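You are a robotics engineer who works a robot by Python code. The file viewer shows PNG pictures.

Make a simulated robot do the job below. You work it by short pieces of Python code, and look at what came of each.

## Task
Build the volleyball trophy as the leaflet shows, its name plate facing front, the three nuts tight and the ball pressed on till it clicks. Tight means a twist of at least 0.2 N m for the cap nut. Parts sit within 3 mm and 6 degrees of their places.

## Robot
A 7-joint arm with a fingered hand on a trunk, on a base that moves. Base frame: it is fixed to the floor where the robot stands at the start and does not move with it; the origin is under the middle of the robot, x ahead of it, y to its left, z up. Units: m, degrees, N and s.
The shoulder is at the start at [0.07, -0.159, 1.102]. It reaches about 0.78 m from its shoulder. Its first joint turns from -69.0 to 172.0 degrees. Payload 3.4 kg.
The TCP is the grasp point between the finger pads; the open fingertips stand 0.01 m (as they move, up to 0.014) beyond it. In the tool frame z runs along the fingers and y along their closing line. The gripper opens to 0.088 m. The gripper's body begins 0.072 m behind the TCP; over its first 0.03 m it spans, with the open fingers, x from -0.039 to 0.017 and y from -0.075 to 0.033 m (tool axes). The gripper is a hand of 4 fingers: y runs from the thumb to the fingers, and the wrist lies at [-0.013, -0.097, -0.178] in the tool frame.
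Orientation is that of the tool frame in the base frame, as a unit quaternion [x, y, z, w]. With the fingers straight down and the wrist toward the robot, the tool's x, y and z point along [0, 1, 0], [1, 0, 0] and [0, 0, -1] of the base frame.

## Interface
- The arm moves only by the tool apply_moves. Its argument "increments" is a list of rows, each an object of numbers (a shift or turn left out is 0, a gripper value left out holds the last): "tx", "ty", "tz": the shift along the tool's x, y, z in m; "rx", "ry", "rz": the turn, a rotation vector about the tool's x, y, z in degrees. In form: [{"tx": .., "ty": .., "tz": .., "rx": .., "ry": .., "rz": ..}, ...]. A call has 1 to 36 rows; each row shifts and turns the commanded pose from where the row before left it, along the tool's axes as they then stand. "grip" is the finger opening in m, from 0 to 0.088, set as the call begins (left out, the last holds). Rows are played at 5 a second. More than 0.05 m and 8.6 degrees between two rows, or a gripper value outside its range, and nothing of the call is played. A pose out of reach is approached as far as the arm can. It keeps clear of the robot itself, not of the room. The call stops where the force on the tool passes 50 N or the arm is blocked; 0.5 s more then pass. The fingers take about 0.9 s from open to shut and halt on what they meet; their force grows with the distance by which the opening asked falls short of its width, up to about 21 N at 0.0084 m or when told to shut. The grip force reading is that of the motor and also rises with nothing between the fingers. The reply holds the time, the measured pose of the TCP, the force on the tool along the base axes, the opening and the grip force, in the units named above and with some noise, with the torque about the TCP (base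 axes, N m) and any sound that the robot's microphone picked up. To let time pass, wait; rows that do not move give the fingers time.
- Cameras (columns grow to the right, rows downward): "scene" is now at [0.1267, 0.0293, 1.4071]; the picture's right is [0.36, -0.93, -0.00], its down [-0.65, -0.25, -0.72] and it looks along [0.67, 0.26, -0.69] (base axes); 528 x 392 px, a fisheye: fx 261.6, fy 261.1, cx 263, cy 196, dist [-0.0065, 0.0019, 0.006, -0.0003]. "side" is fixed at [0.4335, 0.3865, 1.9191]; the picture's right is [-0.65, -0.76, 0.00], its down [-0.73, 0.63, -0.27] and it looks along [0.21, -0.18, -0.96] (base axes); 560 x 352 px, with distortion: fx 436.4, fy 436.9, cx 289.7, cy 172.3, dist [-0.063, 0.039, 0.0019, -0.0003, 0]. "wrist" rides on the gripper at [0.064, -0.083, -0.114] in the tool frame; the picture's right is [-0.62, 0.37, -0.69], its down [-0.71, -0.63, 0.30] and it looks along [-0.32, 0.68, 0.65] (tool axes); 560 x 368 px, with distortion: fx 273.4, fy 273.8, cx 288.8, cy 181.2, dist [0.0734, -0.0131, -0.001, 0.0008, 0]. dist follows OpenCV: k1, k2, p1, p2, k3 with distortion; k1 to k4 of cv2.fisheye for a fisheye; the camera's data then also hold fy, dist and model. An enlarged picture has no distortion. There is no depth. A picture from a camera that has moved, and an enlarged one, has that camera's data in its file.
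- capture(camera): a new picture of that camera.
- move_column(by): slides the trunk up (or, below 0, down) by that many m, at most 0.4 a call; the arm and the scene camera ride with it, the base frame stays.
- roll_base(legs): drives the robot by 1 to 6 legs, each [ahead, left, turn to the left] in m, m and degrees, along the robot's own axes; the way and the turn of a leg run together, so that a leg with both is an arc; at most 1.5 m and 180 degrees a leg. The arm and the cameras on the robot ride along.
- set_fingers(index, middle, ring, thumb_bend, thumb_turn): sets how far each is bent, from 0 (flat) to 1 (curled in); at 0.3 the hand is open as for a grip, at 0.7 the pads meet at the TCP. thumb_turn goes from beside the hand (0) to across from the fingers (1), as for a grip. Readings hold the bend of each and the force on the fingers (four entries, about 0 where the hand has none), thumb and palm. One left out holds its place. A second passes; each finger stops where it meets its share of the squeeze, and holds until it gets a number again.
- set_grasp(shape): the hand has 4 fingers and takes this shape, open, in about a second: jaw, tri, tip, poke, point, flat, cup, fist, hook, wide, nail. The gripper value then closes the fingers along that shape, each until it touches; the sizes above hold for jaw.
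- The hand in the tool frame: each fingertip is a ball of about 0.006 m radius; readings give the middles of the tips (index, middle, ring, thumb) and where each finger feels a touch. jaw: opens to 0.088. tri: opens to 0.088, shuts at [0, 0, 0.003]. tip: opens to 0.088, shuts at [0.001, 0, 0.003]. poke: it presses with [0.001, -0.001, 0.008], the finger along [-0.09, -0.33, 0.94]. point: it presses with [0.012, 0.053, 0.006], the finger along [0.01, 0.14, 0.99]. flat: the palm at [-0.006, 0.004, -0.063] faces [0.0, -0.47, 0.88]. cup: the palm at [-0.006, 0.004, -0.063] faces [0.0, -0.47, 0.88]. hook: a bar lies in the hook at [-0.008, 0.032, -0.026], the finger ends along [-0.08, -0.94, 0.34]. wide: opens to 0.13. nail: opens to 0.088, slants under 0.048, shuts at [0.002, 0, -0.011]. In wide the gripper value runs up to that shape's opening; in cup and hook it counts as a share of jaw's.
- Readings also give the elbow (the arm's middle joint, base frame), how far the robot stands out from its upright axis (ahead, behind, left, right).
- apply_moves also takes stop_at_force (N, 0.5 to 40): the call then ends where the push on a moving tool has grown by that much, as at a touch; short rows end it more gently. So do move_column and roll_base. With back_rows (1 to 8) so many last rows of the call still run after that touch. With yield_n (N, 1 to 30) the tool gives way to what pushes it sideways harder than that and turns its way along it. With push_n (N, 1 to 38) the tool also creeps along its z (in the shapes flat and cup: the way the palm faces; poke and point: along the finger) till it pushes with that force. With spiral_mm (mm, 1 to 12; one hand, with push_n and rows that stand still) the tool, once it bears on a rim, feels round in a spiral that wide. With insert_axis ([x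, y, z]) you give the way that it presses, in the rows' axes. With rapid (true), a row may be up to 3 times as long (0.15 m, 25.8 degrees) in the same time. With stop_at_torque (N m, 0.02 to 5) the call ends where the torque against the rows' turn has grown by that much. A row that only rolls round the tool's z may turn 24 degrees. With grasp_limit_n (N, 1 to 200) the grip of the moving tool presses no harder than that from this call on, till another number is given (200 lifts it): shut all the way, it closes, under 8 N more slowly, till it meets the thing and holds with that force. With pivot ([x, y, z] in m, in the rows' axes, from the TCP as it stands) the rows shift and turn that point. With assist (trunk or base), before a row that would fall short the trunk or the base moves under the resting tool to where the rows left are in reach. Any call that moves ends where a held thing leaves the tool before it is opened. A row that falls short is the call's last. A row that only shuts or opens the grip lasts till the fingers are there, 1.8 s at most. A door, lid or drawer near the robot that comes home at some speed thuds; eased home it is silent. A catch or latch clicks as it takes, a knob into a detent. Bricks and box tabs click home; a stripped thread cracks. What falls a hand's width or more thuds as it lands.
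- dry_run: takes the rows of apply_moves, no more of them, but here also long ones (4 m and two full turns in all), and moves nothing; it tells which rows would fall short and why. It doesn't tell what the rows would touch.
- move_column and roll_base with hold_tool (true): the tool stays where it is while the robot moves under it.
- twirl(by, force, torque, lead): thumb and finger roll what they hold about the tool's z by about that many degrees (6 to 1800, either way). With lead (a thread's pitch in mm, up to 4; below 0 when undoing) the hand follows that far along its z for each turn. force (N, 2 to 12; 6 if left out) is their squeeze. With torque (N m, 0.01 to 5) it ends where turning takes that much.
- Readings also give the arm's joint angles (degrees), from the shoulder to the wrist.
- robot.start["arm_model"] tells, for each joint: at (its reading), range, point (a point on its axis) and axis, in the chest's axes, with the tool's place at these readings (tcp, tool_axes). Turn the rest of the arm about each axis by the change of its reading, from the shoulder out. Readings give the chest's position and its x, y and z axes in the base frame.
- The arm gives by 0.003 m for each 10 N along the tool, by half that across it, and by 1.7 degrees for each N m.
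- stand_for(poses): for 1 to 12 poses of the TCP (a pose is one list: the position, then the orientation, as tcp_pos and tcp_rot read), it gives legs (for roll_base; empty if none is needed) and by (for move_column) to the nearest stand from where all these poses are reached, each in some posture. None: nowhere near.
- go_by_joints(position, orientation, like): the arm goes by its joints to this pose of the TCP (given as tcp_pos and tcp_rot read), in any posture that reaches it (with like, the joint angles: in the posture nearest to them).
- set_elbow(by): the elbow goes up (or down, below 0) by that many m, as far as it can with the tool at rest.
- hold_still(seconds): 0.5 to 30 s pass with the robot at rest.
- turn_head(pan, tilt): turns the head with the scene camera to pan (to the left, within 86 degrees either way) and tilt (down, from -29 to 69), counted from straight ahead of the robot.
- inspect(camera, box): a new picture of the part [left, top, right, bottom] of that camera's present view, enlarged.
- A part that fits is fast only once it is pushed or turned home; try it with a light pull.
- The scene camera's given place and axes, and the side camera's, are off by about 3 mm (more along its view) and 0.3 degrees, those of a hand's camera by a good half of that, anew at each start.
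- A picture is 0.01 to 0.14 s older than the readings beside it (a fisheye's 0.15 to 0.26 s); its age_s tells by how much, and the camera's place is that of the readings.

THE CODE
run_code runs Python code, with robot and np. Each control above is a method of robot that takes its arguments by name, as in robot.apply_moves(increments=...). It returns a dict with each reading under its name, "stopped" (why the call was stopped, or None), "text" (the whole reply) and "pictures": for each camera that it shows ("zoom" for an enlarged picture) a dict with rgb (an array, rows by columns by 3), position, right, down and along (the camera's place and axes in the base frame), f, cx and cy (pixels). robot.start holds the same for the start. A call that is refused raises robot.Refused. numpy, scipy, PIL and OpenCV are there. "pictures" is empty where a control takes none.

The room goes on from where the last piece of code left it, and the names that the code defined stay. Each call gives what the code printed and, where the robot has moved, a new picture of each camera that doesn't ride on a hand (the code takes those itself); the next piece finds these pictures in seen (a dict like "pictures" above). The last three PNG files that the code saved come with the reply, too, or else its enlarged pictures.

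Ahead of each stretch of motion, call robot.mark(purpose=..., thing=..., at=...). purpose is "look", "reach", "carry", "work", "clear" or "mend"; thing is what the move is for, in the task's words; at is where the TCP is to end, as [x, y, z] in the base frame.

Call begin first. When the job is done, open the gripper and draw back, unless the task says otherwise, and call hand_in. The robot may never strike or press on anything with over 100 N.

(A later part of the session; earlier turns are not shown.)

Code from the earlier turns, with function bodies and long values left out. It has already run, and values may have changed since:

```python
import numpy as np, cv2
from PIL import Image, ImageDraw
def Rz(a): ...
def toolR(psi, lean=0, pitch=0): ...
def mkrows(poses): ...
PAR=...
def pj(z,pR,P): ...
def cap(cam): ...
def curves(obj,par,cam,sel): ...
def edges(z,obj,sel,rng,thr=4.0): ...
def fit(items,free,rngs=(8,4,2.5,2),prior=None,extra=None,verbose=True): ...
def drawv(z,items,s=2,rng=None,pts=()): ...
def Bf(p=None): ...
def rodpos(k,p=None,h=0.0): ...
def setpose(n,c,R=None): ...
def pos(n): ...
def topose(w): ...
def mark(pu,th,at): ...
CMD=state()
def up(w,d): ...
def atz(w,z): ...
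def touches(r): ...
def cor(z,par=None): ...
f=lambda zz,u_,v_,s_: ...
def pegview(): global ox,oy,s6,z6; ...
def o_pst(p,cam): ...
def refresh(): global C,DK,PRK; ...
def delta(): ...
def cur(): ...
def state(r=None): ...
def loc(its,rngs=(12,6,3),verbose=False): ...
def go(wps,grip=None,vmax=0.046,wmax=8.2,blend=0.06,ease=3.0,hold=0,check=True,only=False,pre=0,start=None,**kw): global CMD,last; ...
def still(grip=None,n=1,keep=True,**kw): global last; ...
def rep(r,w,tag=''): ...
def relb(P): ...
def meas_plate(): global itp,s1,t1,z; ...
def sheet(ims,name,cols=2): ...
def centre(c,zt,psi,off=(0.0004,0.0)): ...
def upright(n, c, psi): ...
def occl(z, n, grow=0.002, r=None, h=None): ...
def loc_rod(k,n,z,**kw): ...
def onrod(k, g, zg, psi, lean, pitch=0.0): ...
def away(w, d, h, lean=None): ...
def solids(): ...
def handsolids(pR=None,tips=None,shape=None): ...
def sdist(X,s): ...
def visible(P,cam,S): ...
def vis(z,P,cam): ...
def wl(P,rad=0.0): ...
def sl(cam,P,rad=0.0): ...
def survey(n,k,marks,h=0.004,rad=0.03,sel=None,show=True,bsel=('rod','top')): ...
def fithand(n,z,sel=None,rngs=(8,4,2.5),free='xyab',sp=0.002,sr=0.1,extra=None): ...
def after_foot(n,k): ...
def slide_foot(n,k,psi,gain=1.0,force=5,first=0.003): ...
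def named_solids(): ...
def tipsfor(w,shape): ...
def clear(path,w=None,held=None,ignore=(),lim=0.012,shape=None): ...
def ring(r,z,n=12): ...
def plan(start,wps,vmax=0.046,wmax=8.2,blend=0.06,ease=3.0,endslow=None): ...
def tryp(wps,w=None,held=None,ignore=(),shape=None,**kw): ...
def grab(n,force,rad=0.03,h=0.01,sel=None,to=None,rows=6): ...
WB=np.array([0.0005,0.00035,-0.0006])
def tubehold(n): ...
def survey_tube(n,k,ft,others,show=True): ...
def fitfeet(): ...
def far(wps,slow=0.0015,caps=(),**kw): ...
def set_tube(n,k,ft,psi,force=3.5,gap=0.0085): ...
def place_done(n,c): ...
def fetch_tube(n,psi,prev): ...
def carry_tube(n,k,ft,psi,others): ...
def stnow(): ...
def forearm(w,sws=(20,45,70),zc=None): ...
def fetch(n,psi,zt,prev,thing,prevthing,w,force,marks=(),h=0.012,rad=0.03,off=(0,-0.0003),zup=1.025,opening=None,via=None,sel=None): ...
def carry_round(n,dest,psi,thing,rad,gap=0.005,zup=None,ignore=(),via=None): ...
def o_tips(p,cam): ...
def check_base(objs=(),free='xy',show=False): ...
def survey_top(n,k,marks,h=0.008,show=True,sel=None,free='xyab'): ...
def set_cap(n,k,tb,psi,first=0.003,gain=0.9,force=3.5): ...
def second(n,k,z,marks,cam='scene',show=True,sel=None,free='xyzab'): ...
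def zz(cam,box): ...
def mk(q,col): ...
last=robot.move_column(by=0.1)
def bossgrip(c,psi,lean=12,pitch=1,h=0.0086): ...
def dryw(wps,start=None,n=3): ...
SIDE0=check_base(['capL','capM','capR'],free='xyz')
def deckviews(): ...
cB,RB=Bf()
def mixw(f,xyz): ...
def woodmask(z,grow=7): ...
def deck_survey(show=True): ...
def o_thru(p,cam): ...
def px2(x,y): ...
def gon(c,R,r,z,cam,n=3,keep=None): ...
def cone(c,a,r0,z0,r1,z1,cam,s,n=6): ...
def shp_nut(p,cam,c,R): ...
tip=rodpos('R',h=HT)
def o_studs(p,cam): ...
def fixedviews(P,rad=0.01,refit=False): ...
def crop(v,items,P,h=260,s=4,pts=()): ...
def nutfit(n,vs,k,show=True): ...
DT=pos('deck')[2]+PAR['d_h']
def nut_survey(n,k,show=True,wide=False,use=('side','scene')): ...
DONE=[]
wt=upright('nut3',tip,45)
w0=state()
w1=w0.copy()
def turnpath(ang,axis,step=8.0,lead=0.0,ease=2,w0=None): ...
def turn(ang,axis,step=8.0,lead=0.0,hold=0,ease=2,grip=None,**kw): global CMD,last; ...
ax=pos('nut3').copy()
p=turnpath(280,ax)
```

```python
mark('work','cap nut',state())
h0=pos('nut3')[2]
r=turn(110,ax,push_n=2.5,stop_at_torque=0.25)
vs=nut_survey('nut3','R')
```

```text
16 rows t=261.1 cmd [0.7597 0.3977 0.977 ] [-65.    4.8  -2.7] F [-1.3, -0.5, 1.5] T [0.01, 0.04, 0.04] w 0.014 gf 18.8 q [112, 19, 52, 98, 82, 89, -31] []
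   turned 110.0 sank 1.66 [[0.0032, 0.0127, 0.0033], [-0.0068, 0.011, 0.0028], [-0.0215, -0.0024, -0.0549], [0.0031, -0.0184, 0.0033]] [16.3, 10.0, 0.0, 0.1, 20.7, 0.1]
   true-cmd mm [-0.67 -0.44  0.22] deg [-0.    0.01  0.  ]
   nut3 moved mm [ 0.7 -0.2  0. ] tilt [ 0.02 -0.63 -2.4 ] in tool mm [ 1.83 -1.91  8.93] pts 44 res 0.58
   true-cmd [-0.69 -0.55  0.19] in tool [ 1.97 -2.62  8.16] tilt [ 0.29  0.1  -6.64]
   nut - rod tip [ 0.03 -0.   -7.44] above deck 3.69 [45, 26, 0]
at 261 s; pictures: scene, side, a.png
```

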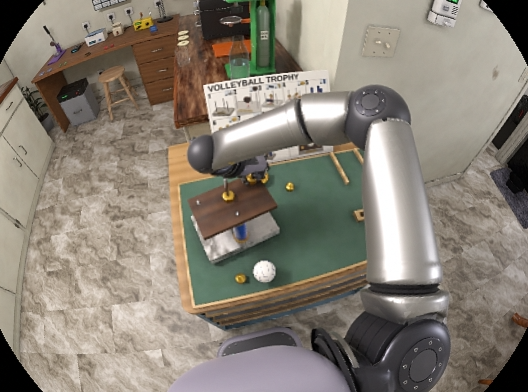

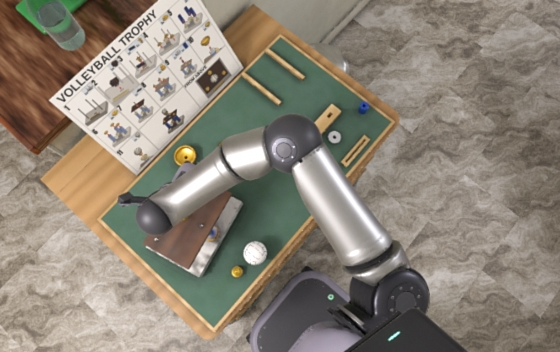

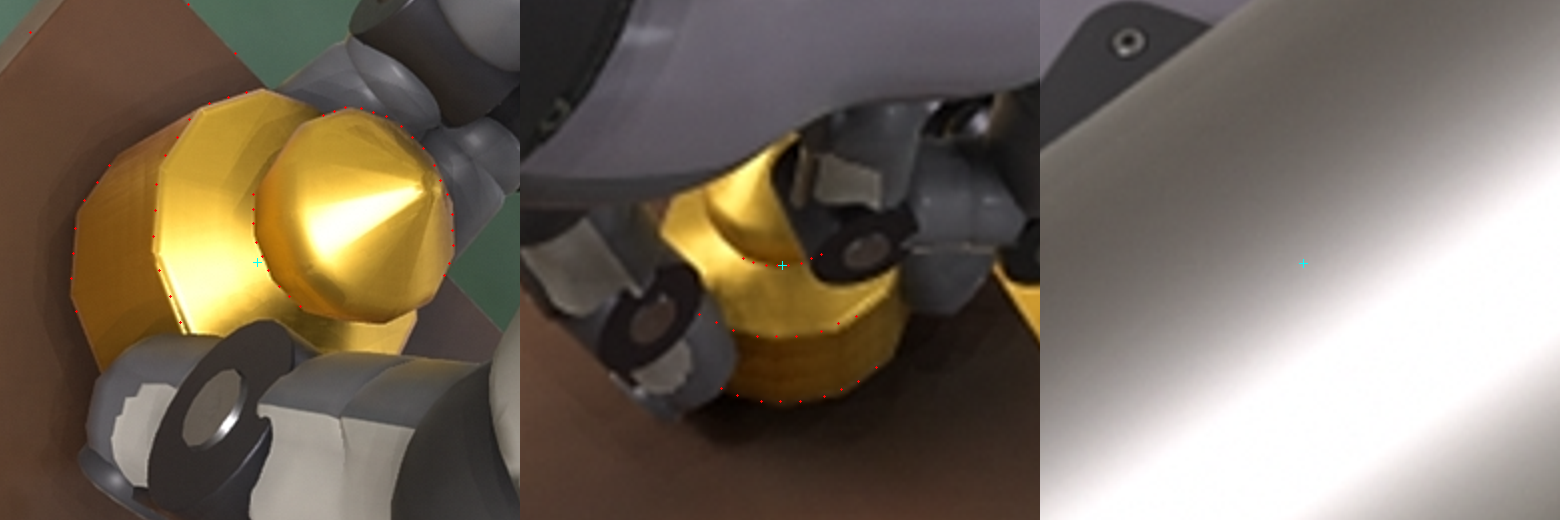

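```python
ax=rodpos('R');print(touches(last))
r=turn(170,ax,push_n=2.0,stop_at_torque=0.25)
print(touches(last))
vs=nut_survey('nut3','R')
```

```text
[[0.0028, 0.0099, 0.0035], [-0.0045, 0.0086, 0.0056], None, [0.003, -0.0149, 0.0017]]
24 rows t=266.5 cmd [0.7622 0.4047 0.9764] [-234.9    4.8   -2.6] F [2.4, -2.6, -1.2] T [-0.04, -0.05, 0.04] w 0.0138 gf 20.3 q [96, 31, 66, 62, 145, 81, 84] []
   turned 170.0 sank 0.53 [[0.009, 0.013, 0.0042], [-0.0078, 0.0109, 0.0022], [-0.0215, -0.0024, -0.0549], [-0.0031, -0.0168, 0.0021]] [13.8, 5.3, 0.0, 0.0, 17.8, 0.0]
[[0.0073, 0.01, 0.0039], [-0.0053, 0.0085, 0.0021], None, [-0.0008, -0.0139, 0.0018]]
   true-cmd mm [ 0.51 -0.7   0.02] deg [-0.01  0.04 -0.02]
   nut3 moved mm [-0.91 -0.47  0.  ] tilt [  -0.84    0.03 -179.89] in tool mm [ 2.98 -2.49  8.25] pts 57 res 0.92
   true-cmd [ 0.13 -0.46 -0.39] in tool [ 3.13 -2.79  7.71] tilt [  -0.43    0.01 -184.74]
   nut - rod tip [ 0.13 -0.31 -8.01] above deck 3.12 [56, 60, 41]
at 267 s; pictures: scene, side, a.png
```

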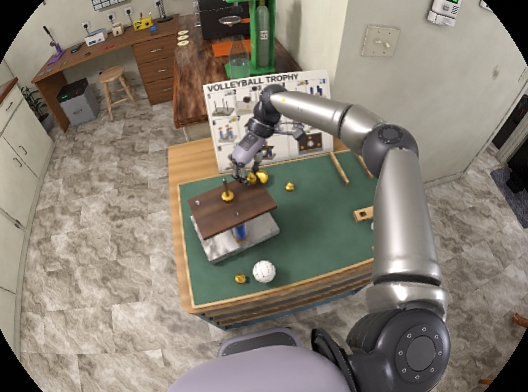

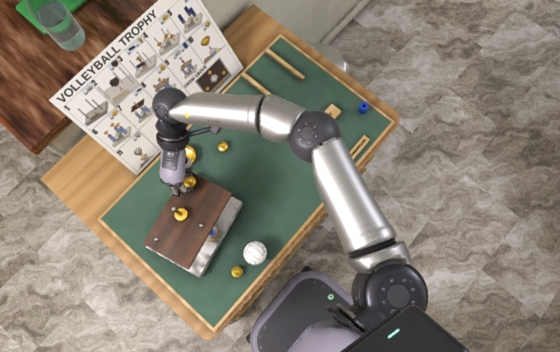

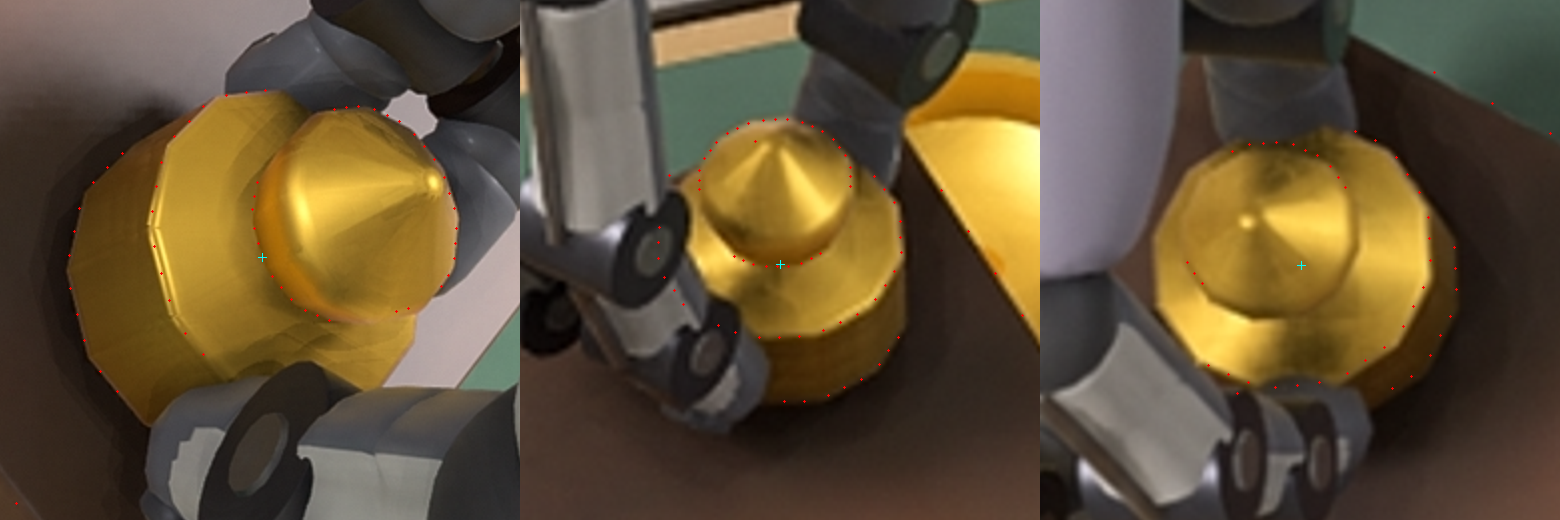

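```python
c=pos('nut3').copy();setpose('nut3',np.r_[rodpos('R')[:2],c[2]],Rz(np.degrees(PAR['nut3h'])))
w0=state();wg=centre(pos('nut3'),pos('nut3')[2]+0.0108,-145,off=(0.0,-0.0005))
a=up(w0,0.02);a[:2]=wg[:2];a[4:]=0;a[3]=w0[3]+15
wp=[a,up(wg,0.04)]
path=go(wp,only=True,blend=0.02,ease=2);res=clear(path,0.042,lim=0.02)
mark('reach','cap nut',wg)
r=go(wp,grip=0.042,pre=2,blend=0.02,ease=2)
last=robot.set_grasp(shape='tip');refresh();rep(last,C,'tip');print(last['fingertips'])
```

```text
14 every row is in reach
   clearance: rodR-thumb 14mm@0.0, capM-thumb 11mm@0.0, nut3-thumb 5mm@0.0, deck-thumb -0mm@0.0, boss-index 16mm@0.0, deckrod-middle 18mm@3.0 (14 rows)
16 rows t=271.3 cmd [0.7597 0.4006 1.0196] [-144.9    0.     0. ] F [0.3, 0.4, 0.3] T [-0.02, 0.05, -0.01] w 0.0422 gf 0.1 q [106, 10, 54, 53, 128, 111, 8] []
tip t=272.2 cmd [0.7597 0.4005 1.0196] [-144.9    0.     0. ] F [0.1, 0.1, -1.2] T [0.0, 0.0, -0.01] w 0.0804 gf 0.0 q [106, 10, 54, 53, 128, 111, 8] []
[[0.0004, 0.0484, 0.0021], [-0.0067, -0.0014, -0.0364], [-0.0211, -0.006, -0.0465], [-0.0002, -0.0483, 0.0003]]
at 274 s; pictures: scene, side
```

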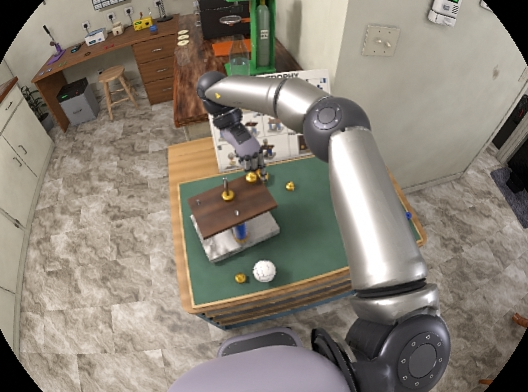

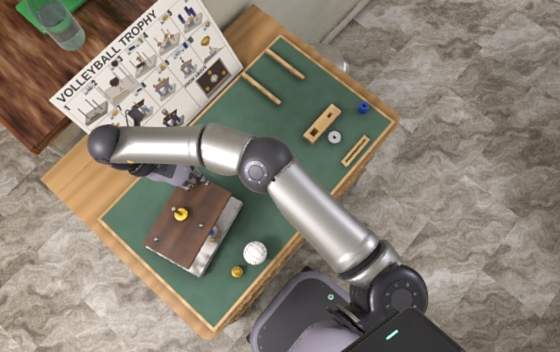

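```python
def nut_on(n,k,show=True,use=('wrist','scene','side'),scan=True):
    # a nut that sits on its rod: height and yaw
    z=wl(pos(n)+[0,0,.012],0.03);zb=wl([pos('deck')+[0,0,.03],pos(n)],0.06)
    t1,s1,t,s=fixedviews(pos(n)+[0,0,.005])
    lm=[(zb,'deck',['top','boss','rod']),(z,'deck',['top']),(zb,'studs',None)]+[(zb,m,['top','ring']) for m in DONE]
    loc(lm,rngs=(10,5,2.5));vs=[v for v in (z,s1,t1) if v['kind'] in use]
    PAR[n+'a']=PAR[n+'b']=0.
    if scan:
        best=[];h0=PAR[n+'h']
        for h in range(-15,15,3):
            PAR[n+'h']=h0+np.radians(h);ok,m,nn=edges(z,n,['top','bot'],6);pR=cor(z);P,_=curves(n,PAR,pR[0],['top','bot']);e=((pj(z,pR,P)-m)*nn).sum(1)[ok]
            A=np.c_[nn[ok],np.ones(ok.sum())];best.append((np.mean(np.abs(e-A@np.linalg.lstsq(A,e,rcond=None)[0])),h))
        PAR[n+'h']=h0+np.radians(min(best)[1])
    rp=rodpos(k);pr={**PRK,n+'x':(rp[0],0.0002),n+'y':(rp[1],0.0002)}
    fit(lm+[(v,n,None) for v in vs],[n+q for q in 'xyzh']+list(PRK),rngs=(8,4,2.5,2),prior=pr,verbose=False)
    p,R=cur();print('   %s off rod'%n,relb(pos(n)-rp)[:2],'above deck %.2f'%((pos(n)[2]-DT)*1e3),'yaw %.1f'%(np.degrees(PAR[n+'h'])%30),'in tool',np.round(R.T@(pos(n)-p)*1e3,2),'true-cmd',np.round(delta()[:3]*1e3,2),[int(edges(v,n,None,3)[0].sum()) for v in vs])
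    if show: sheet([crop(v,[(v,n,None),(v,'studs',None),(v,'deck',None)],pos(n)+[0,0,.008],s=2 if v['kind']=='wrist' else 4) for v in (z,s1,t1)],'a.png',3)
    return z,s1,t1
vs=nut_on('nut3','R',use=('wrist','scene'))
wg=centre(pos('nut3'),pos('nut3')[2]+0.0108,-145,off=(0.0,-0.0003))
mark('reach','cap nut',wg)
r=go([wg],grip=0.036,vmax=0.012,ease=2,hold=1)
print(last['fingertips'],last['finger forces'])
vs=nut_on('nut3','R',use=('wrist','scene'),scan=False)
```

```text
true-cmd mm [ 0.23  1.07 -0.13] deg [ 0.01  0.01 -0.01]
   nut3 off rod [ 0.08 -0.18] above deck 3.38 yaw 7.6 in tool [ 0.68 -0.7  50.18] true-cmd [-0.07 -0.17 -0.67] [69, 66]
7 rows t=279.2 cmd [0.7604 0.4003 0.9806] [-145.    0.    0.] F [-0.4, 0.3, 0.8] T [-0.01, 0.0, -0.04] w 0.0355 gf 0.0 q [101, 9, 53, 52, 127, 108, 8] []
[[-0.0001, 0.0233, 0.0031], [-0.0073, -0.0025, -0.0386], [-0.0209, -0.0066, -0.0459], [-0.0002, -0.0248, 0.0032]] [0.1, 0.1, 0.0, 0.0, 0.1, 0.0]
   true-cmd mm [ 0.01  1.92 -0.82] deg [ 0.    0.   -0.01]
   nut3 off rod [ 0.12 -0.07] above deck 3.28 yaw 8.3 in tool [ 0.5   0.03 11.34] true-cmd [-0.1   0.44 -0.62] [54, 12]
at 279 s; pictures: scene, side, a.png
```

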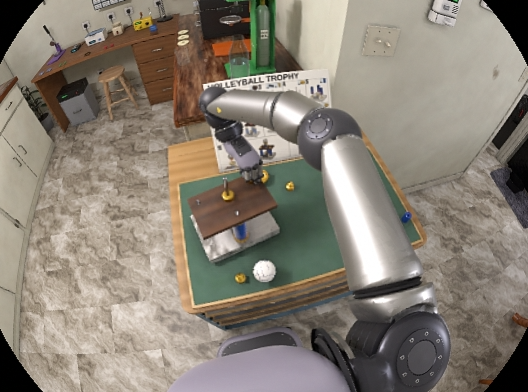

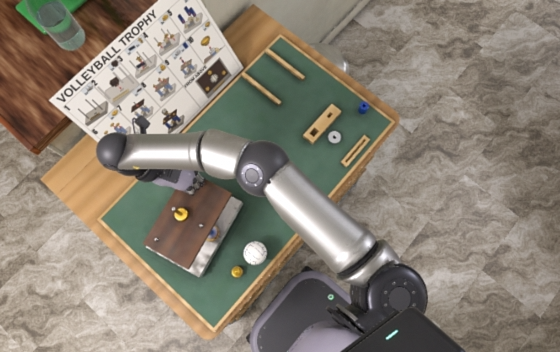

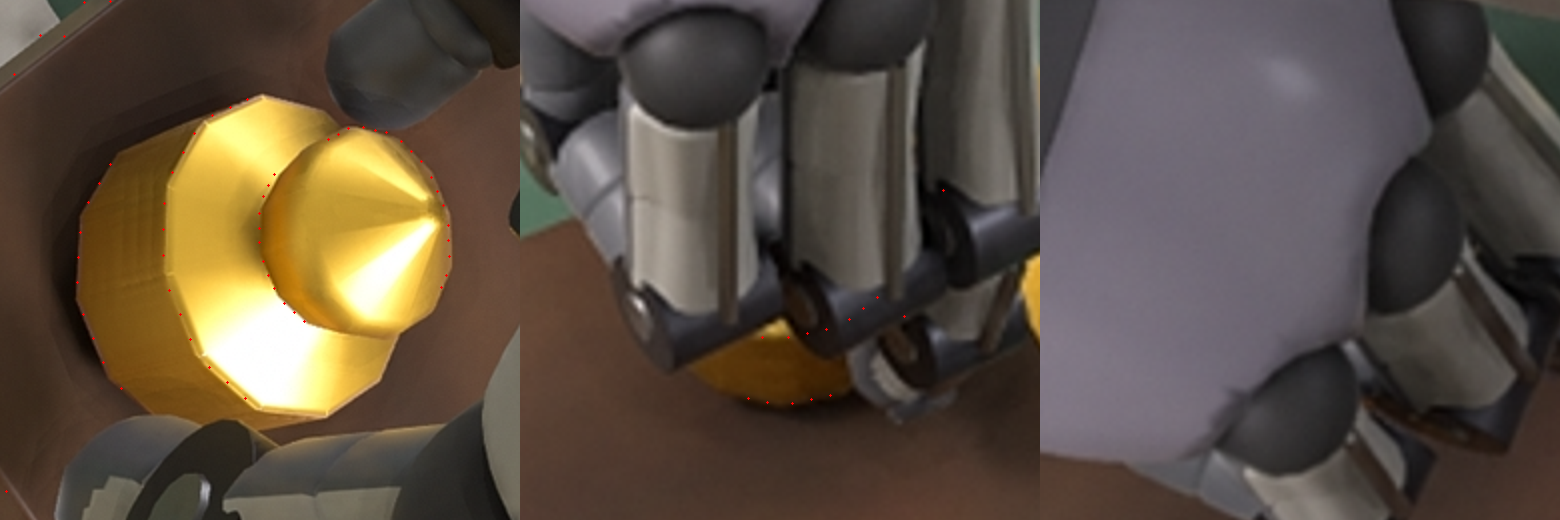

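```python
mark('work','cap nut',state())
def twirl(**kw):
    global last
    t0=last['time'];c0=C.copy();r=robot.twirl(**kw);last=r;refresh();rep(r,C,'twirl');print('   took %.1f s, cmd change'%(r['time']-t0),np.round((C-c0)*[1e3,1e3,1e3,1,1,1],2),r['fingertips']);return r
r=twirl(by=360,force=6,torque=0.25,lead=1.0)
vs=nut_on('nut3','R',use=('wrist','scene'))
```

```text
twirl t=301.8 cmd [0.7604 0.4003 0.9796] [-145.    0.    0.] F [1.0, 0.3, -0.1] T [0.01, 0.02, 0.01] w 0.0258 gf 0.0 q [101, 9, 53, 52, 127, 108, 8] ['mean force: [0.21, -0.06, -0.12]', 'fingers rolled: 363.0', 'strokes: 10']
   took 22.6 s, cmd change [ 0.  0. -1. -0.  0.  0.] [[0.0074, 0.0197, 0.0021], [-0.0073, -0.0027, -0.0415], [-0.0207, -0.0057, -0.048], [-0.007, -0.0204, 0.0029]]
   true-cmd mm [-0.39  1.76 -1.35] deg [-0.  0.  0.]
   nut3 off rod [ 0.19 -0.02] above deck 1.99 yaw 29.4 in tool [ 0.22  0.5  11.76] true-cmd [ 0.48  0.54 -0.49] [51, 18]
at 302 s; pictures: scene, side, a.png
```

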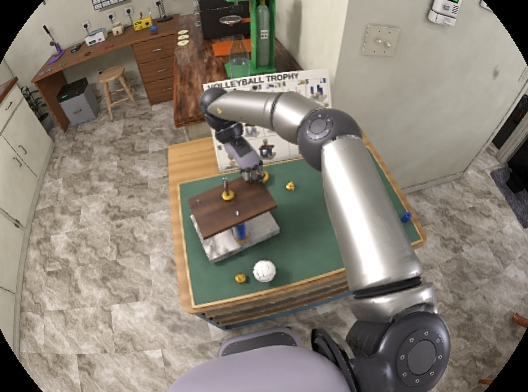

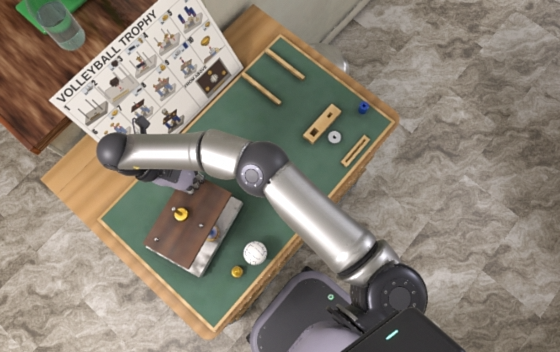

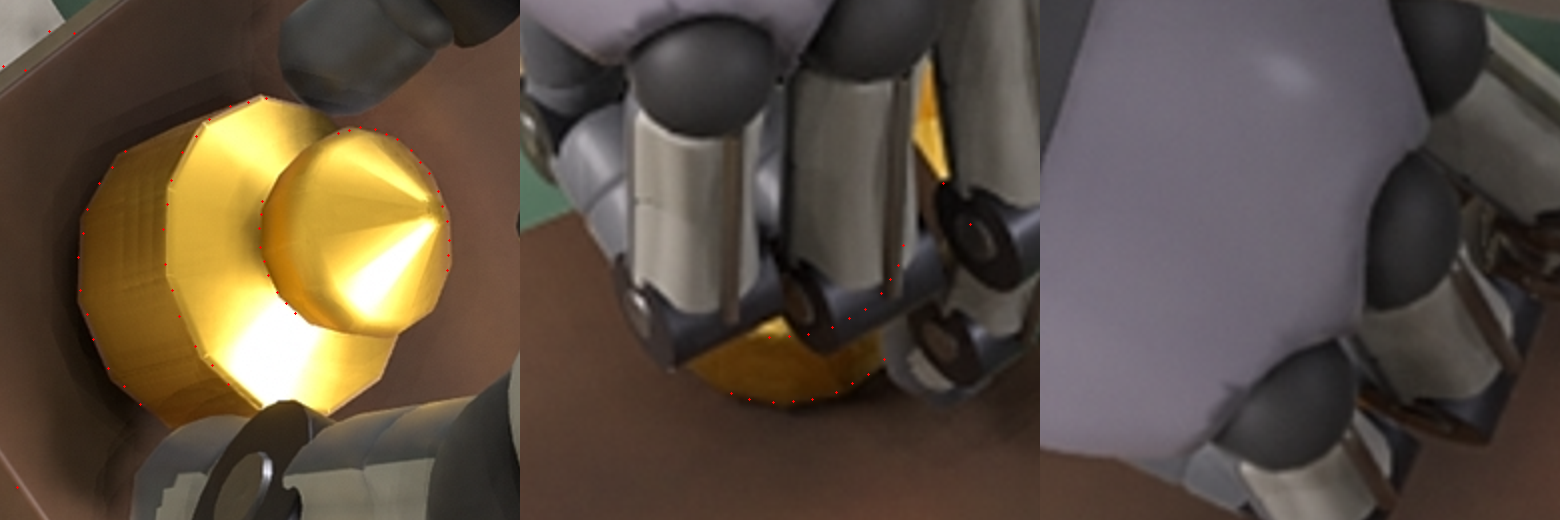

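```python
r=twirl(by=1000,force=6,torque=0.3,lead=1.2)
print(r['text'])
vs=nut_on('nut3','R',use=('wrist','scene'))
```

```text
twirl t=367.9 cmd [0.7568 0.4148 0.9776] [-183.    -0.1   -0. ] F [-3.3, 3.7, 0.3] T [0.01, 0.02, -0.05] w 0.0058 gf 8.6 q [95, 14, 64, 47, 135, 104, 41] ['mean force: [-2.19, 4.38, 0.02]', 'fingers rolled: 852.0', 'strokes: 17', 'stopped: the grip shut on nothing']
   took 66.1 s, cmd change [ -3.61  14.49  -2.   -38.05  -0.15  -0.02] [[0.0035, 0.0016, 0.0009], [-0.0066, -0.002, -0.0501], [-0.0208, -0.0036, -0.0549], [-0.001, -0.0033, -0.0006]]
time: 367.9
tcp_pos: [0.7554, 0.4168, 0.9767]
tcp_rot: [-0.689, 0.725, 0.003, 0.001]
contact_force: [-3.3, 3.7, 0.3]
mean force: [-2.19, 4.38, 0.02]
ft_torque: [0.01, 0.02, -0.05]
gripper_width: 0.0058
finger_force: 8.6
shape: tip
bend: [0.71, 1.0, 1.0, 0.66, 1.0]
finger forces: [6.1, 0.0, 0.0, 0.0, 0.0, 0.0]
fingertips: [[0.0035, 0.0016, 0.0009], [-0.0066, -0.002, -0.0501], [-0.0208, -0.0036, -0.0549], [-0.001, -0.0033, -0.0006]]
touch: [[0.0051, 0.0005, 0.0013], -, -, -]
joint angles: [95.3, 14.3, 64.0, 47.1, 135.4, 104.2, 40.8]
elbow: [0.6109, 0.2695, 1.2167]
trunk travel left (down, up): [-0.826, 0.014]
robot x, y, heading: [0.2333, 0.4153, 9.0]
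stands out: [0.67, 0.258, 0.258, 0.278]
chest position: [0.2365, 0.4151, 1.2024]
chest axes: [[0.9878, 0.156, -0.0006], [-0.156, 0.9878, -0.0001], [0.0006, 0.0002, 1.0]]
head pan, tilt: [-15.0, 56.0]
fingers rolled: 852.0
strokes: 17
stopped: the grip shut on nothing
   true-cmd mm [-0.17  2.8  -0.23] deg [ 0.   -0.01  0.  ]
   nut3 off rod [-0.21 -0.24] above deck -0.30 yaw 9.6 in tool [17.61 -5.   11.42] true-cmd [-0.54  3.05 -1.08] [67, 30]
at 368 s; pictures: scene, side, a.png
```

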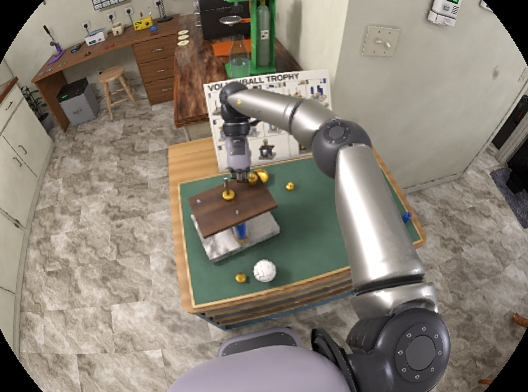

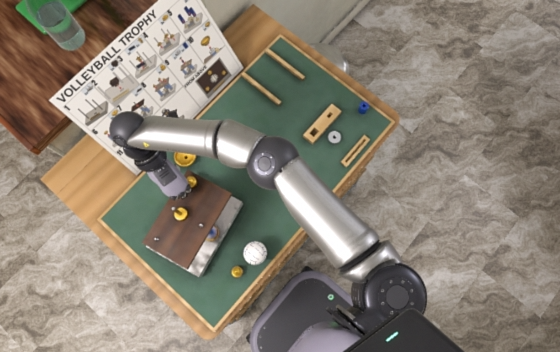

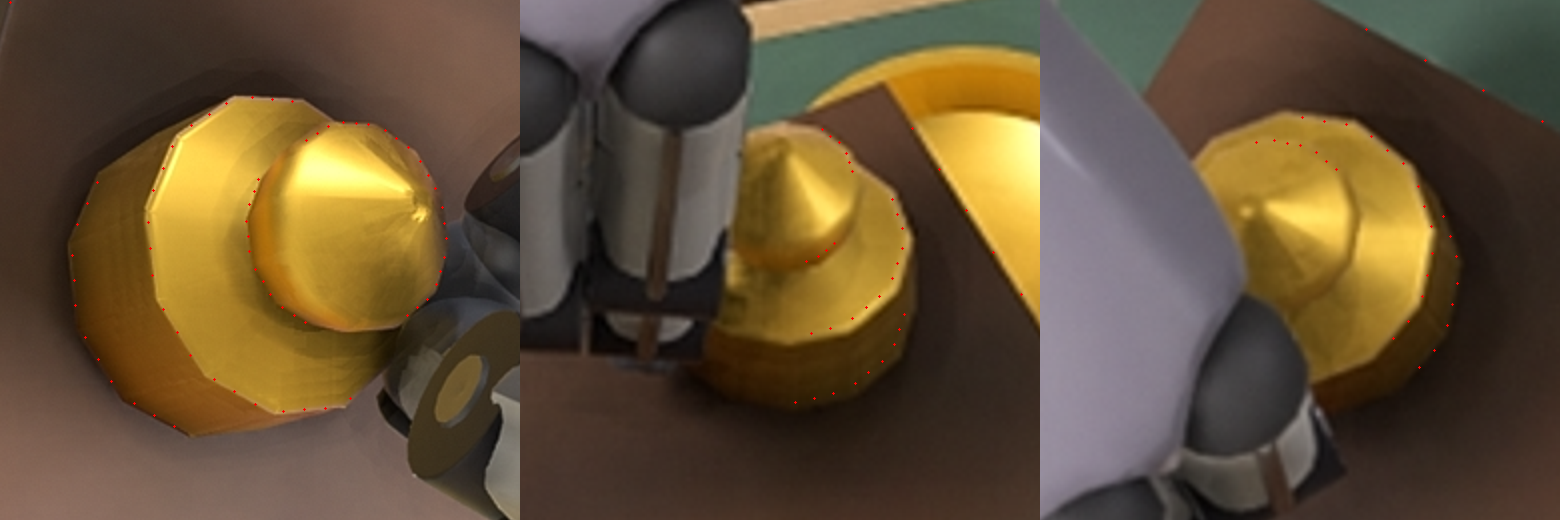

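```python
def rebase(apply=True,show=False):
    # refits the place of the whole trophy from the fixed side camera
    cB,RB=Bf();t=sl('side',cB+[0,0,.1],0.14);t['dk']=SIDE0[0]['dk'];t['piv']=SIDE0[0]['piv'];sv=dict(PAR)
    tw=woodmask(dict(t));fit([(t,'base',['top'])],['bx','by','bh'],rngs=(5,3,2),verbose=False)
    fit([(tw,'deck',['top','bot','boss'])],['deckx','decky','deckh'],rngs=(5,3,2),verbose=False)
    print('   base moved',np.round([(PAR[k]-sv[k])*s for k,s in (('bx',1e3),('by',1e3),('bh',57.3))],2),'deck moved',np.round([(PAR[k]-sv[k])*s for k,s in (('deckx',1e3),('decky',1e3),('deckh',57.3))],2))
    if show: drawv(t,[(t,'base',['top']),(t,'deck',None)],2.5).save('b.png')
    if not apply: PAR.update(sv)
rebase(False,True)
Image.fromarray(cap('wrist')['rgb']).resize((1120,736),Image.BICUBIC).save('a.png')
```

```text
base moved [ 0.6  -0.2  -0.35] deck moved [ 1.2   0.36 -0.65]
at 368 s; pictures: b.png, a.png
```

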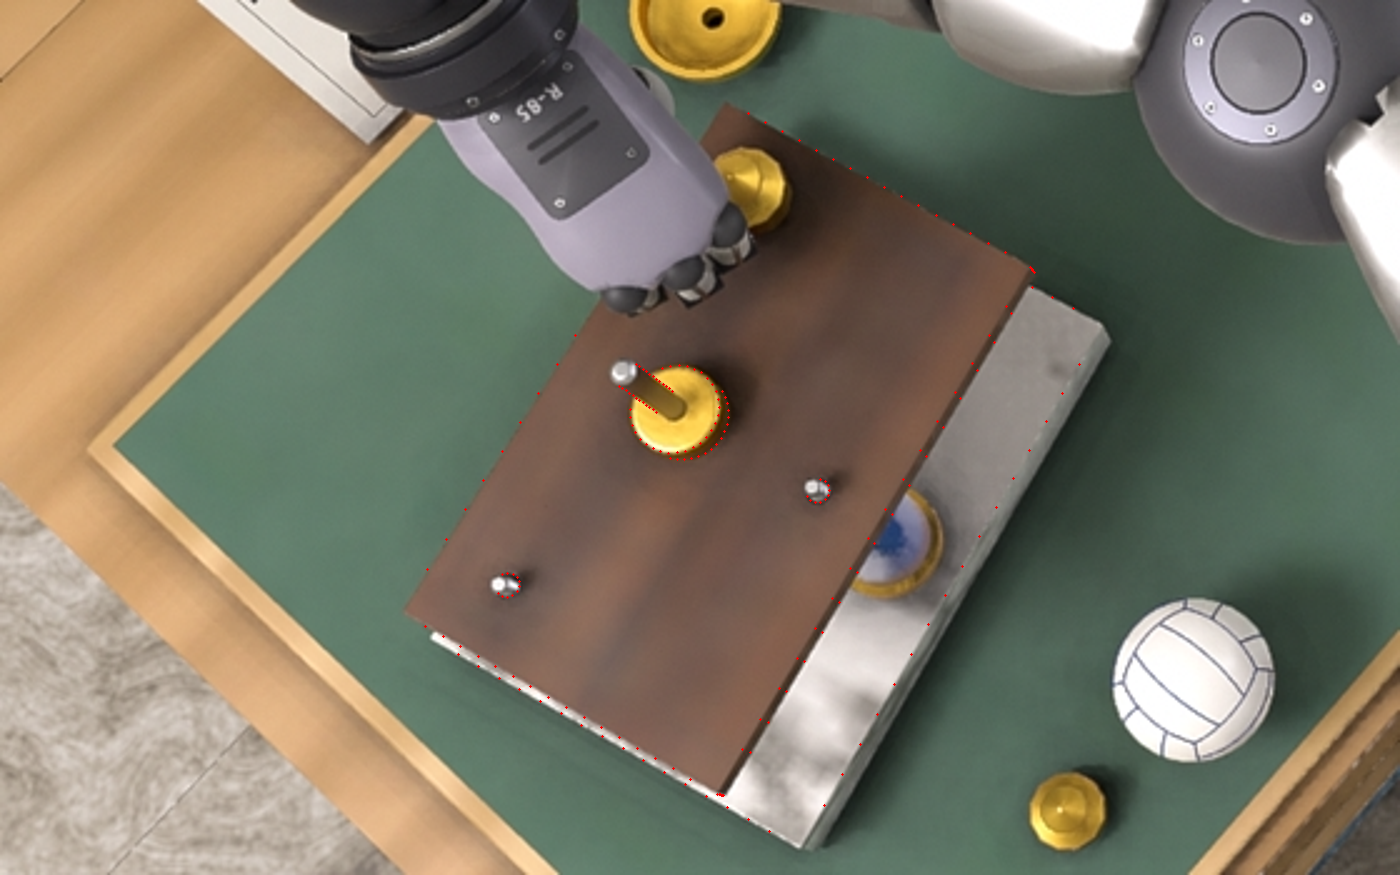

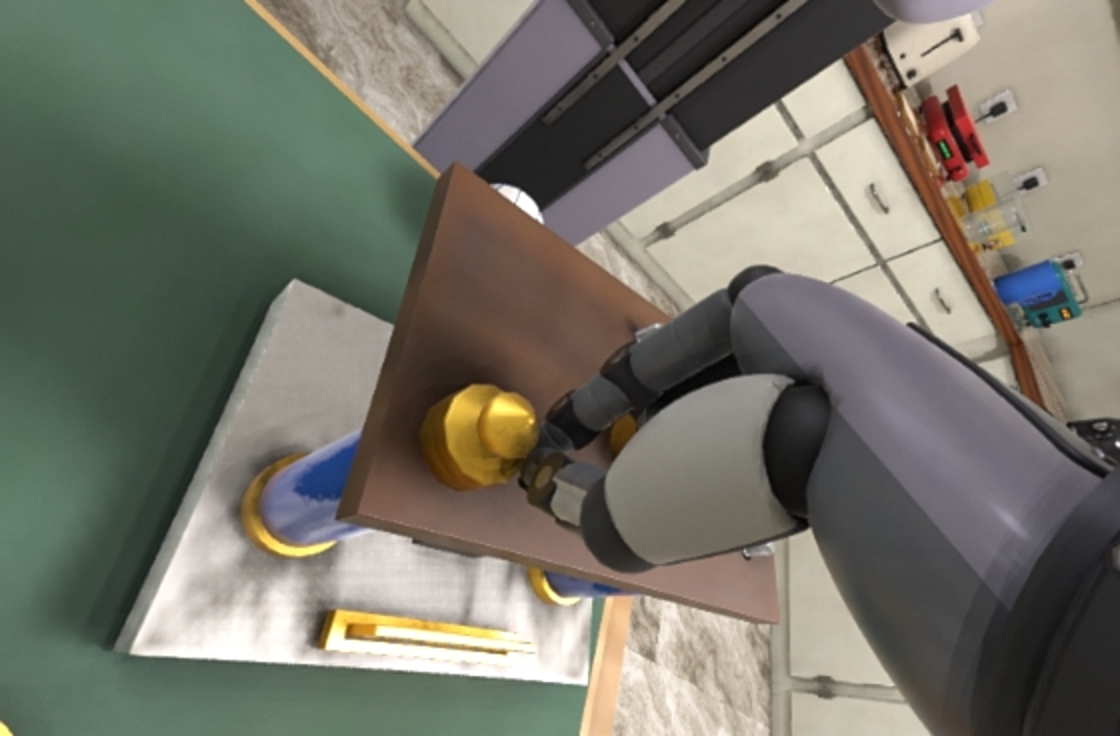

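```python
w0=C+np.r_[WB,0,0,0];wg=centre(pos('nut3'),DT+0.0105,-131,off=(0.0,-0.001))
a=up(w0,0.022);a[:3]+=toolR(w0[3])@[-0.002,0,0];b=up(wg,0.043)
wp=[a,atz(w0+0.3*(b-w0),b[2]),b]
path=far(wp,only=True,slow=0,blend=0.015,ease=2,vmax=0.015);res=clear(path[1:],0.03,lim=0.02)
mark('mend','cap nut',wg)
r=far(wp,slow=0,blend=0.015,ease=2,vmax=0.015)
last=robot.set_grasp(shape='tri');refresh();rep(last,C,'tri');print(last['fingertips'])
rebase(True)
vs=nut_on('nut3','R',use=('wrist','scene'))
```

```text
10 every row is in reach
   clearance: rodR-thumb 12mm@0.0, capM-thumb 15mm@0.0, nut3-thumb 3mm@0.0, deck-thumb 5mm@0.0, deckrod-ring 9mm@0.0 (9 rows)
10 rows t=368.9 cmd [0.7568 0.4163 0.9835] [-183.    -0.4   -0.1] F [0.6, -0.2, -0.9] T [0.0, 0.05, 0.02] w 0.0 gf 17.9 q [96, 14, 64, 47, 136, 105, 41] ['stopped in row 3: the held thing left the tool; the commanded pose is now the measured one']
tri t=370.7 cmd [0.7567 0.4163 0.9835] [-183.    -0.4   -0.1] F [-0.3, -0.8, 0.3] T [-0.02, 0.01, -0.01] w 0.0827 gf 0.1 q [96, 14, 64, 47, 136, 105, 41] []
[[0.0059, 0.0448, 0.0033], [-0.0084, 0.0474, 0.0031], [-0.0214, -0.0055, -0.0461], [-0.0006, -0.0444, 0.0035]]
   base moved [ 0.59 -0.21 -0.36] deck moved [ 1.22  0.38 -0.66]
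   true-cmd mm [ 1.13  1.   -1.27] deg [-0.01  0.   -0.  ]
   nut3 off rod [ 0.11 -0.13] above deck -0.04 yaw 11.9 in tool [17.44 -4.47 16.43] true-cmd [ 0.6   0.96 -1.64] [66, 28]
at 371 s; pictures: scene, side, a.png
```

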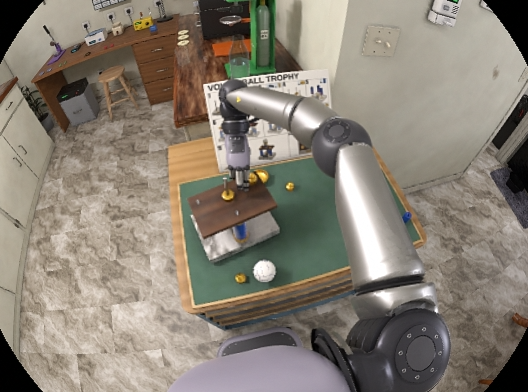

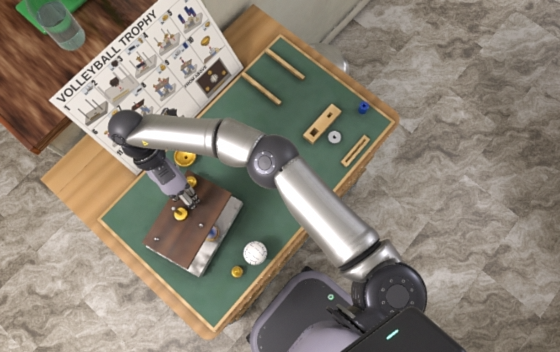

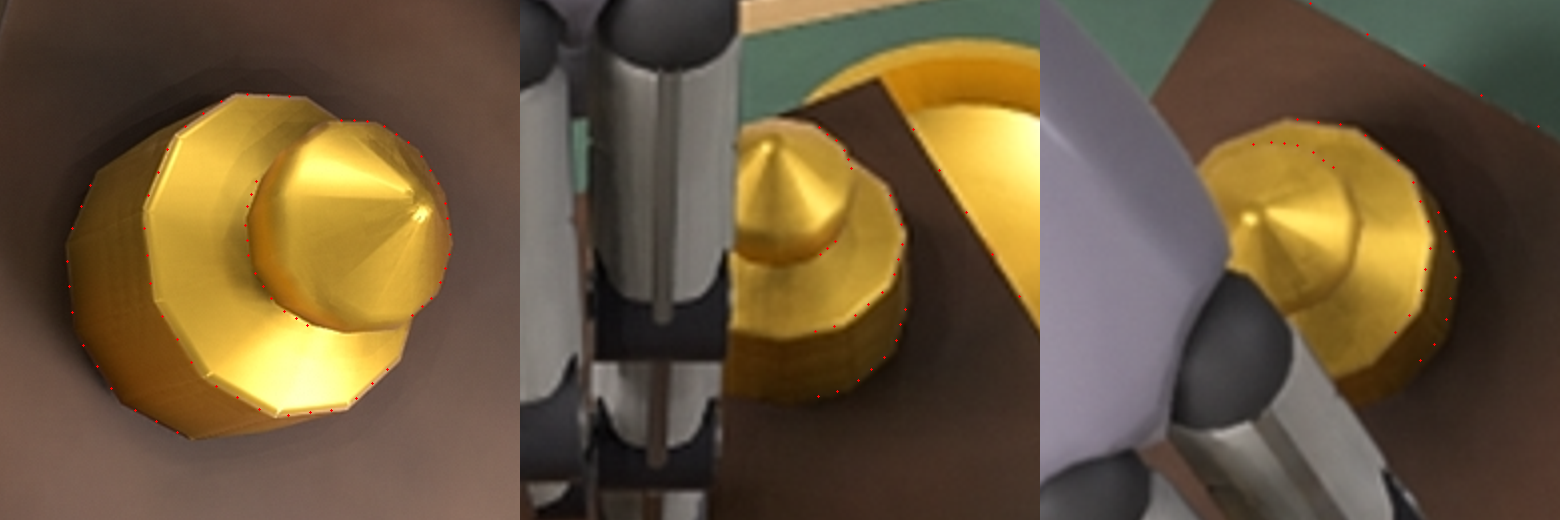

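```python
DT=pos('deck')[2]+PAR['d_h']
w0=state();wg=centre(pos('nut3'),DT+0.011,-128,off=(0.0003,-0.0012))
a=atz(w0+0.35*(wg-w0),w0[2]);a[:2]=wg[:2]
wp=[a,wg];path=go(wp,only=True,blend=0.01,ease=2,vmax=0.008);res=clear(path,0.044,lim=0.02)
mark('reach','cap nut',wg)
r=go(wp,grip=0.044,blend=0.01,ease=2,vmax=0.008,hold=1)
vs=nut_on('nut3','R',use=('wrist','scene'),scan=False)
```

```text
9 every row is in reach
   clearance: rodR-thumb 16mm@7.2, capM-thumb 13mm@9.0, nut3-thumb 7mm@6.2, deck-index 1mm@9.0, boss-middle 14mm@0.0, deckrod-ring 8mm@0.0 (9 rows)
10 rows t=372.9 cmd [0.7591 0.398  0.9776] [-128.    0.    0.] F [-0.2, -0.6, 0.2] T [-0.04, 0.0, 0.02] w 0.043 gf 0.0 q [103, 10, 54, 59, 118, 106, -3] []
   true-cmd mm [ 1.73  1.91 -0.76] deg [-0.01 -0.   -0.03]
   nut3 off rod [ 0.22 -0.02] above deck -0.18 yaw 12.1 in tool [ 0.37 -0.54 11.06] true-cmd [ 1.17  1.72 -1.35] [62, 10]
at 373 s; pictures: scene, side, a.png
```

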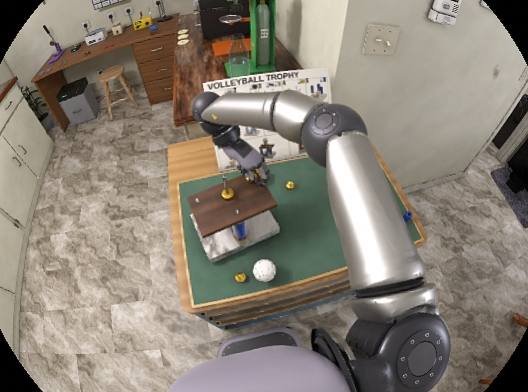

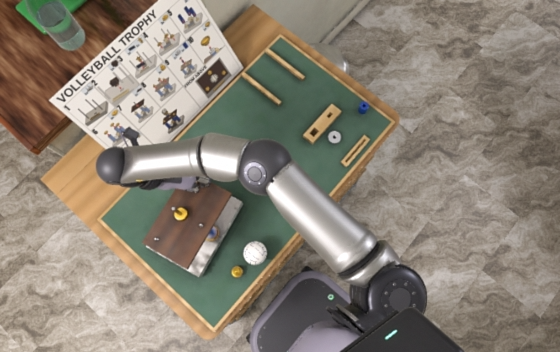

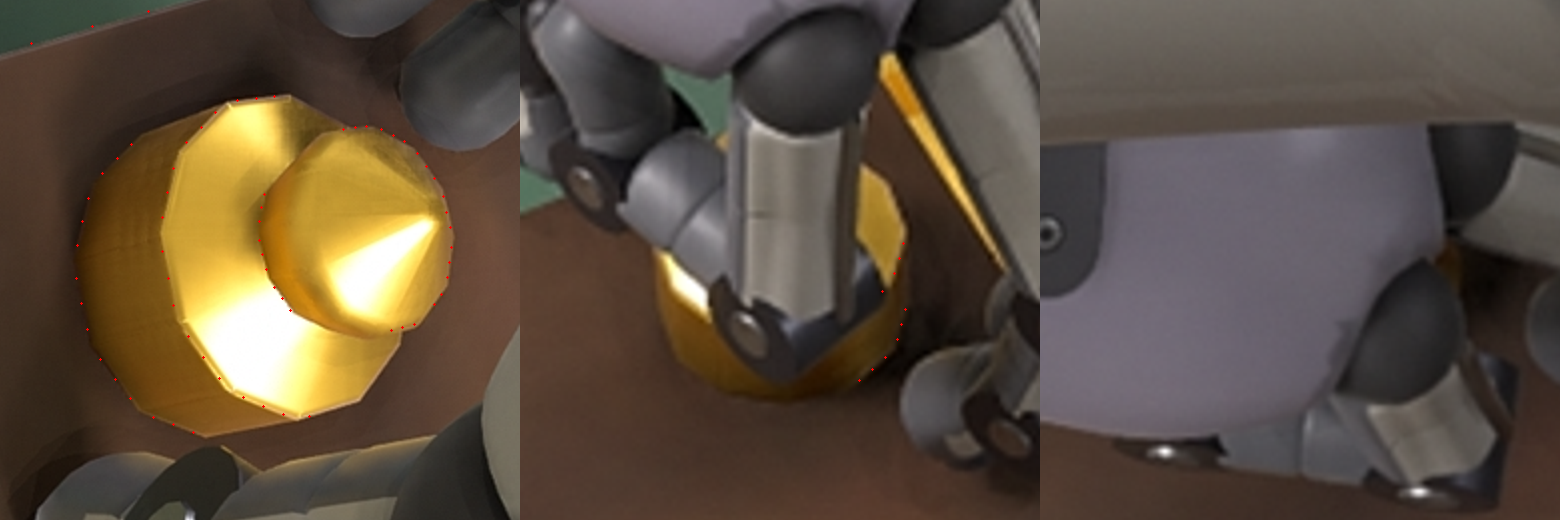

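```python
mark('work','cap nut',state())
r=still(grip=0,grasp_limit_n=200);print(last['fingertips'],touches(last),last['finger forces'])
ax=rodpos('R')
r=turn(24,ax,step=2.5,ease=1,stop_at_torque=0.28,hold=1);print(touches(last))
vs=nut_on('nut3','R',use=('wrist','scene'),scan=False)
```

```text
still t=375.5 cmd [0.7592 0.3979 0.9776] [-128.    0.    0.] F [3.6, 0.1, -3.0] T [0.03, 0.01, 0.01] w 0.0158 gf 20.8 q [103, 10, 54, 60, 118, 106, -3] ['mean force: [0.63, 0.14, -0.38]']
[[0.0084, 0.0124, 0.0027], [-0.008, 0.0138, 0.0029], [-0.0212, -0.0047, -0.0536], [0.0002, -0.015, 0.003]] [[0.0066, 0.0104, 0.0021], [-0.0068, 0.0109, 0.0021], None, [-0.0004, -0.0133, 0.0018]] [10.3, 9.2, 0.0, 0.0, 20.6, 0.0]
12 rows t=379.1 cmd [0.7591 0.398  0.9776] [-152.    0.    0.] F [4.0, -1.5, -0.1] T [0.02, 0.01, 0.22] w 0.0155 gf 21.3 q [100, 10, 56, 51, 128, 108, 13] []
   turned 24.0 sank -0.00 [[0.0069, 0.013, 0.0029], [-0.008, 0.0138, 0.0029], [-0.0211, -0.003, -0.0558], [0.0009, -0.0174, 0.0031]] [10.9, 9.7, 0.0, 0.0, 19.3, 0.1]
[[0.0051, 0.0102, 0.0014], [-0.008, 0.0113, 0.0031], None, [0.0005, -0.0141, 0.0014]]
   true-cmd mm [ 1.76  1.48 -1.28] deg [ 0.   -0.    0.02]
   nut3 off rod [ 0.03 -0.11] above deck 0.28 yaw 28.0 in tool [-0.37  0.13 11.1 ] true-cmd [ 1.93  1.45 -0.86] [22, 5]
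at 379 s; pictures: scene, side, a.png
```

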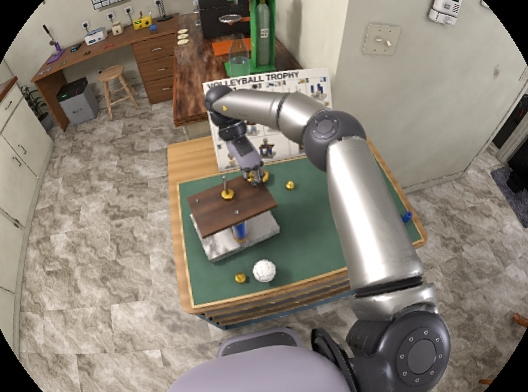

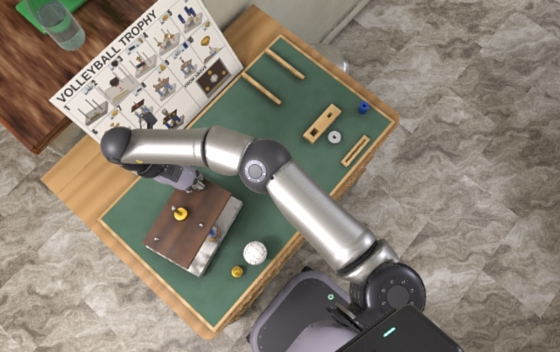

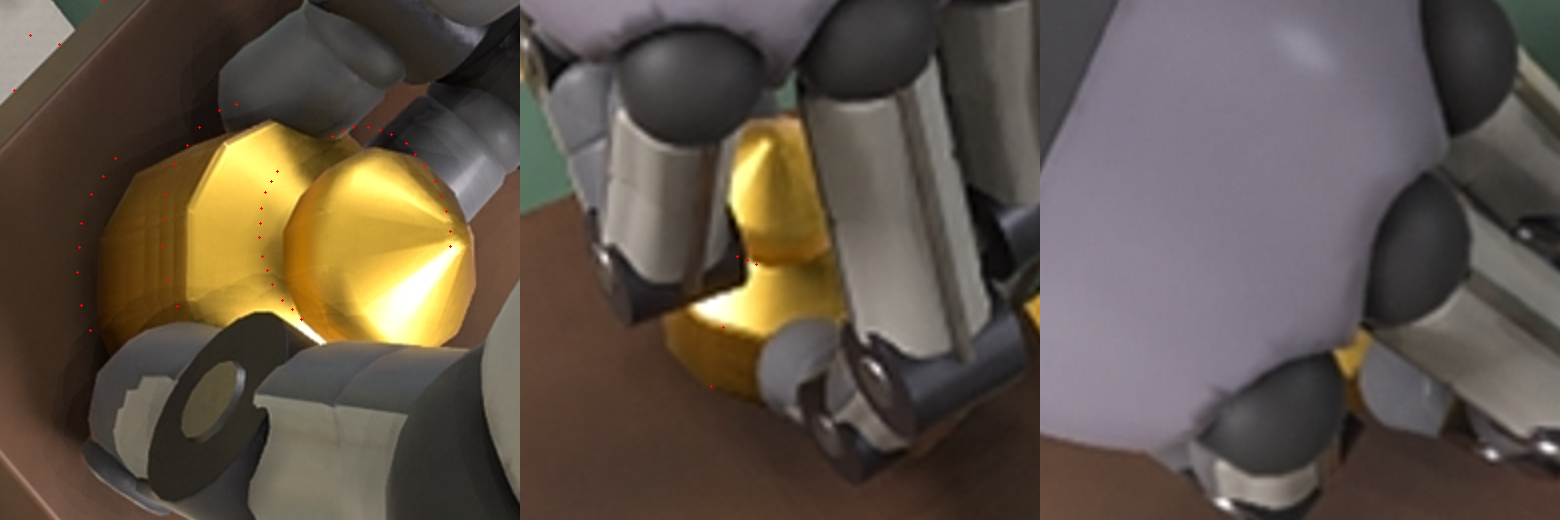

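```python
r=turn(16,ax,step=2.0,ease=1,stop_at_torque=0.1,hold=1);print(touches(last))
z=wl(pos('nut3')+[0,0,.012],0.03);zb=wl([pos('deck')+[0,0,.03],pos('nut3')],0.08)
rebase(False)
sheet([drawv(z,[(z,'nut3',None)],1.4),drawv(zb,[(zb,'deck',None),(zb,'base',['top'])],1.4)],'a.png')
```

```text
10 rows t=381.2 cmd [0.7593 0.3979 0.9776] [-168.    0.   -0.] F [3.3, -2.1, -2.7] T [0.01, 0.05, 0.25] w 0.0144 gf 21.5 q [99, 12, 57, 48, 134, 107, 26] []
   turned 16.0 sank -0.00 [[0.0069, 0.0113, 0.0026], [-0.0077, 0.0158, 0.0031], [-0.0211, -0.003, -0.0558], [-0.0012, -0.0168, 0.0026]] [9.9, 11.4, 0.1, 0.0, 21.0, 0.0]
[[0.0052, 0.009, 0.0018], [-0.0085, 0.0118, 0.0026], None, [-0.0012, -0.0142, 0.0001]]
   base moved [-0.14 -0.03 -0.02] deck moved [-0.04  0.    0.02]
at 381 s; pictures: scene, side, a.png
```

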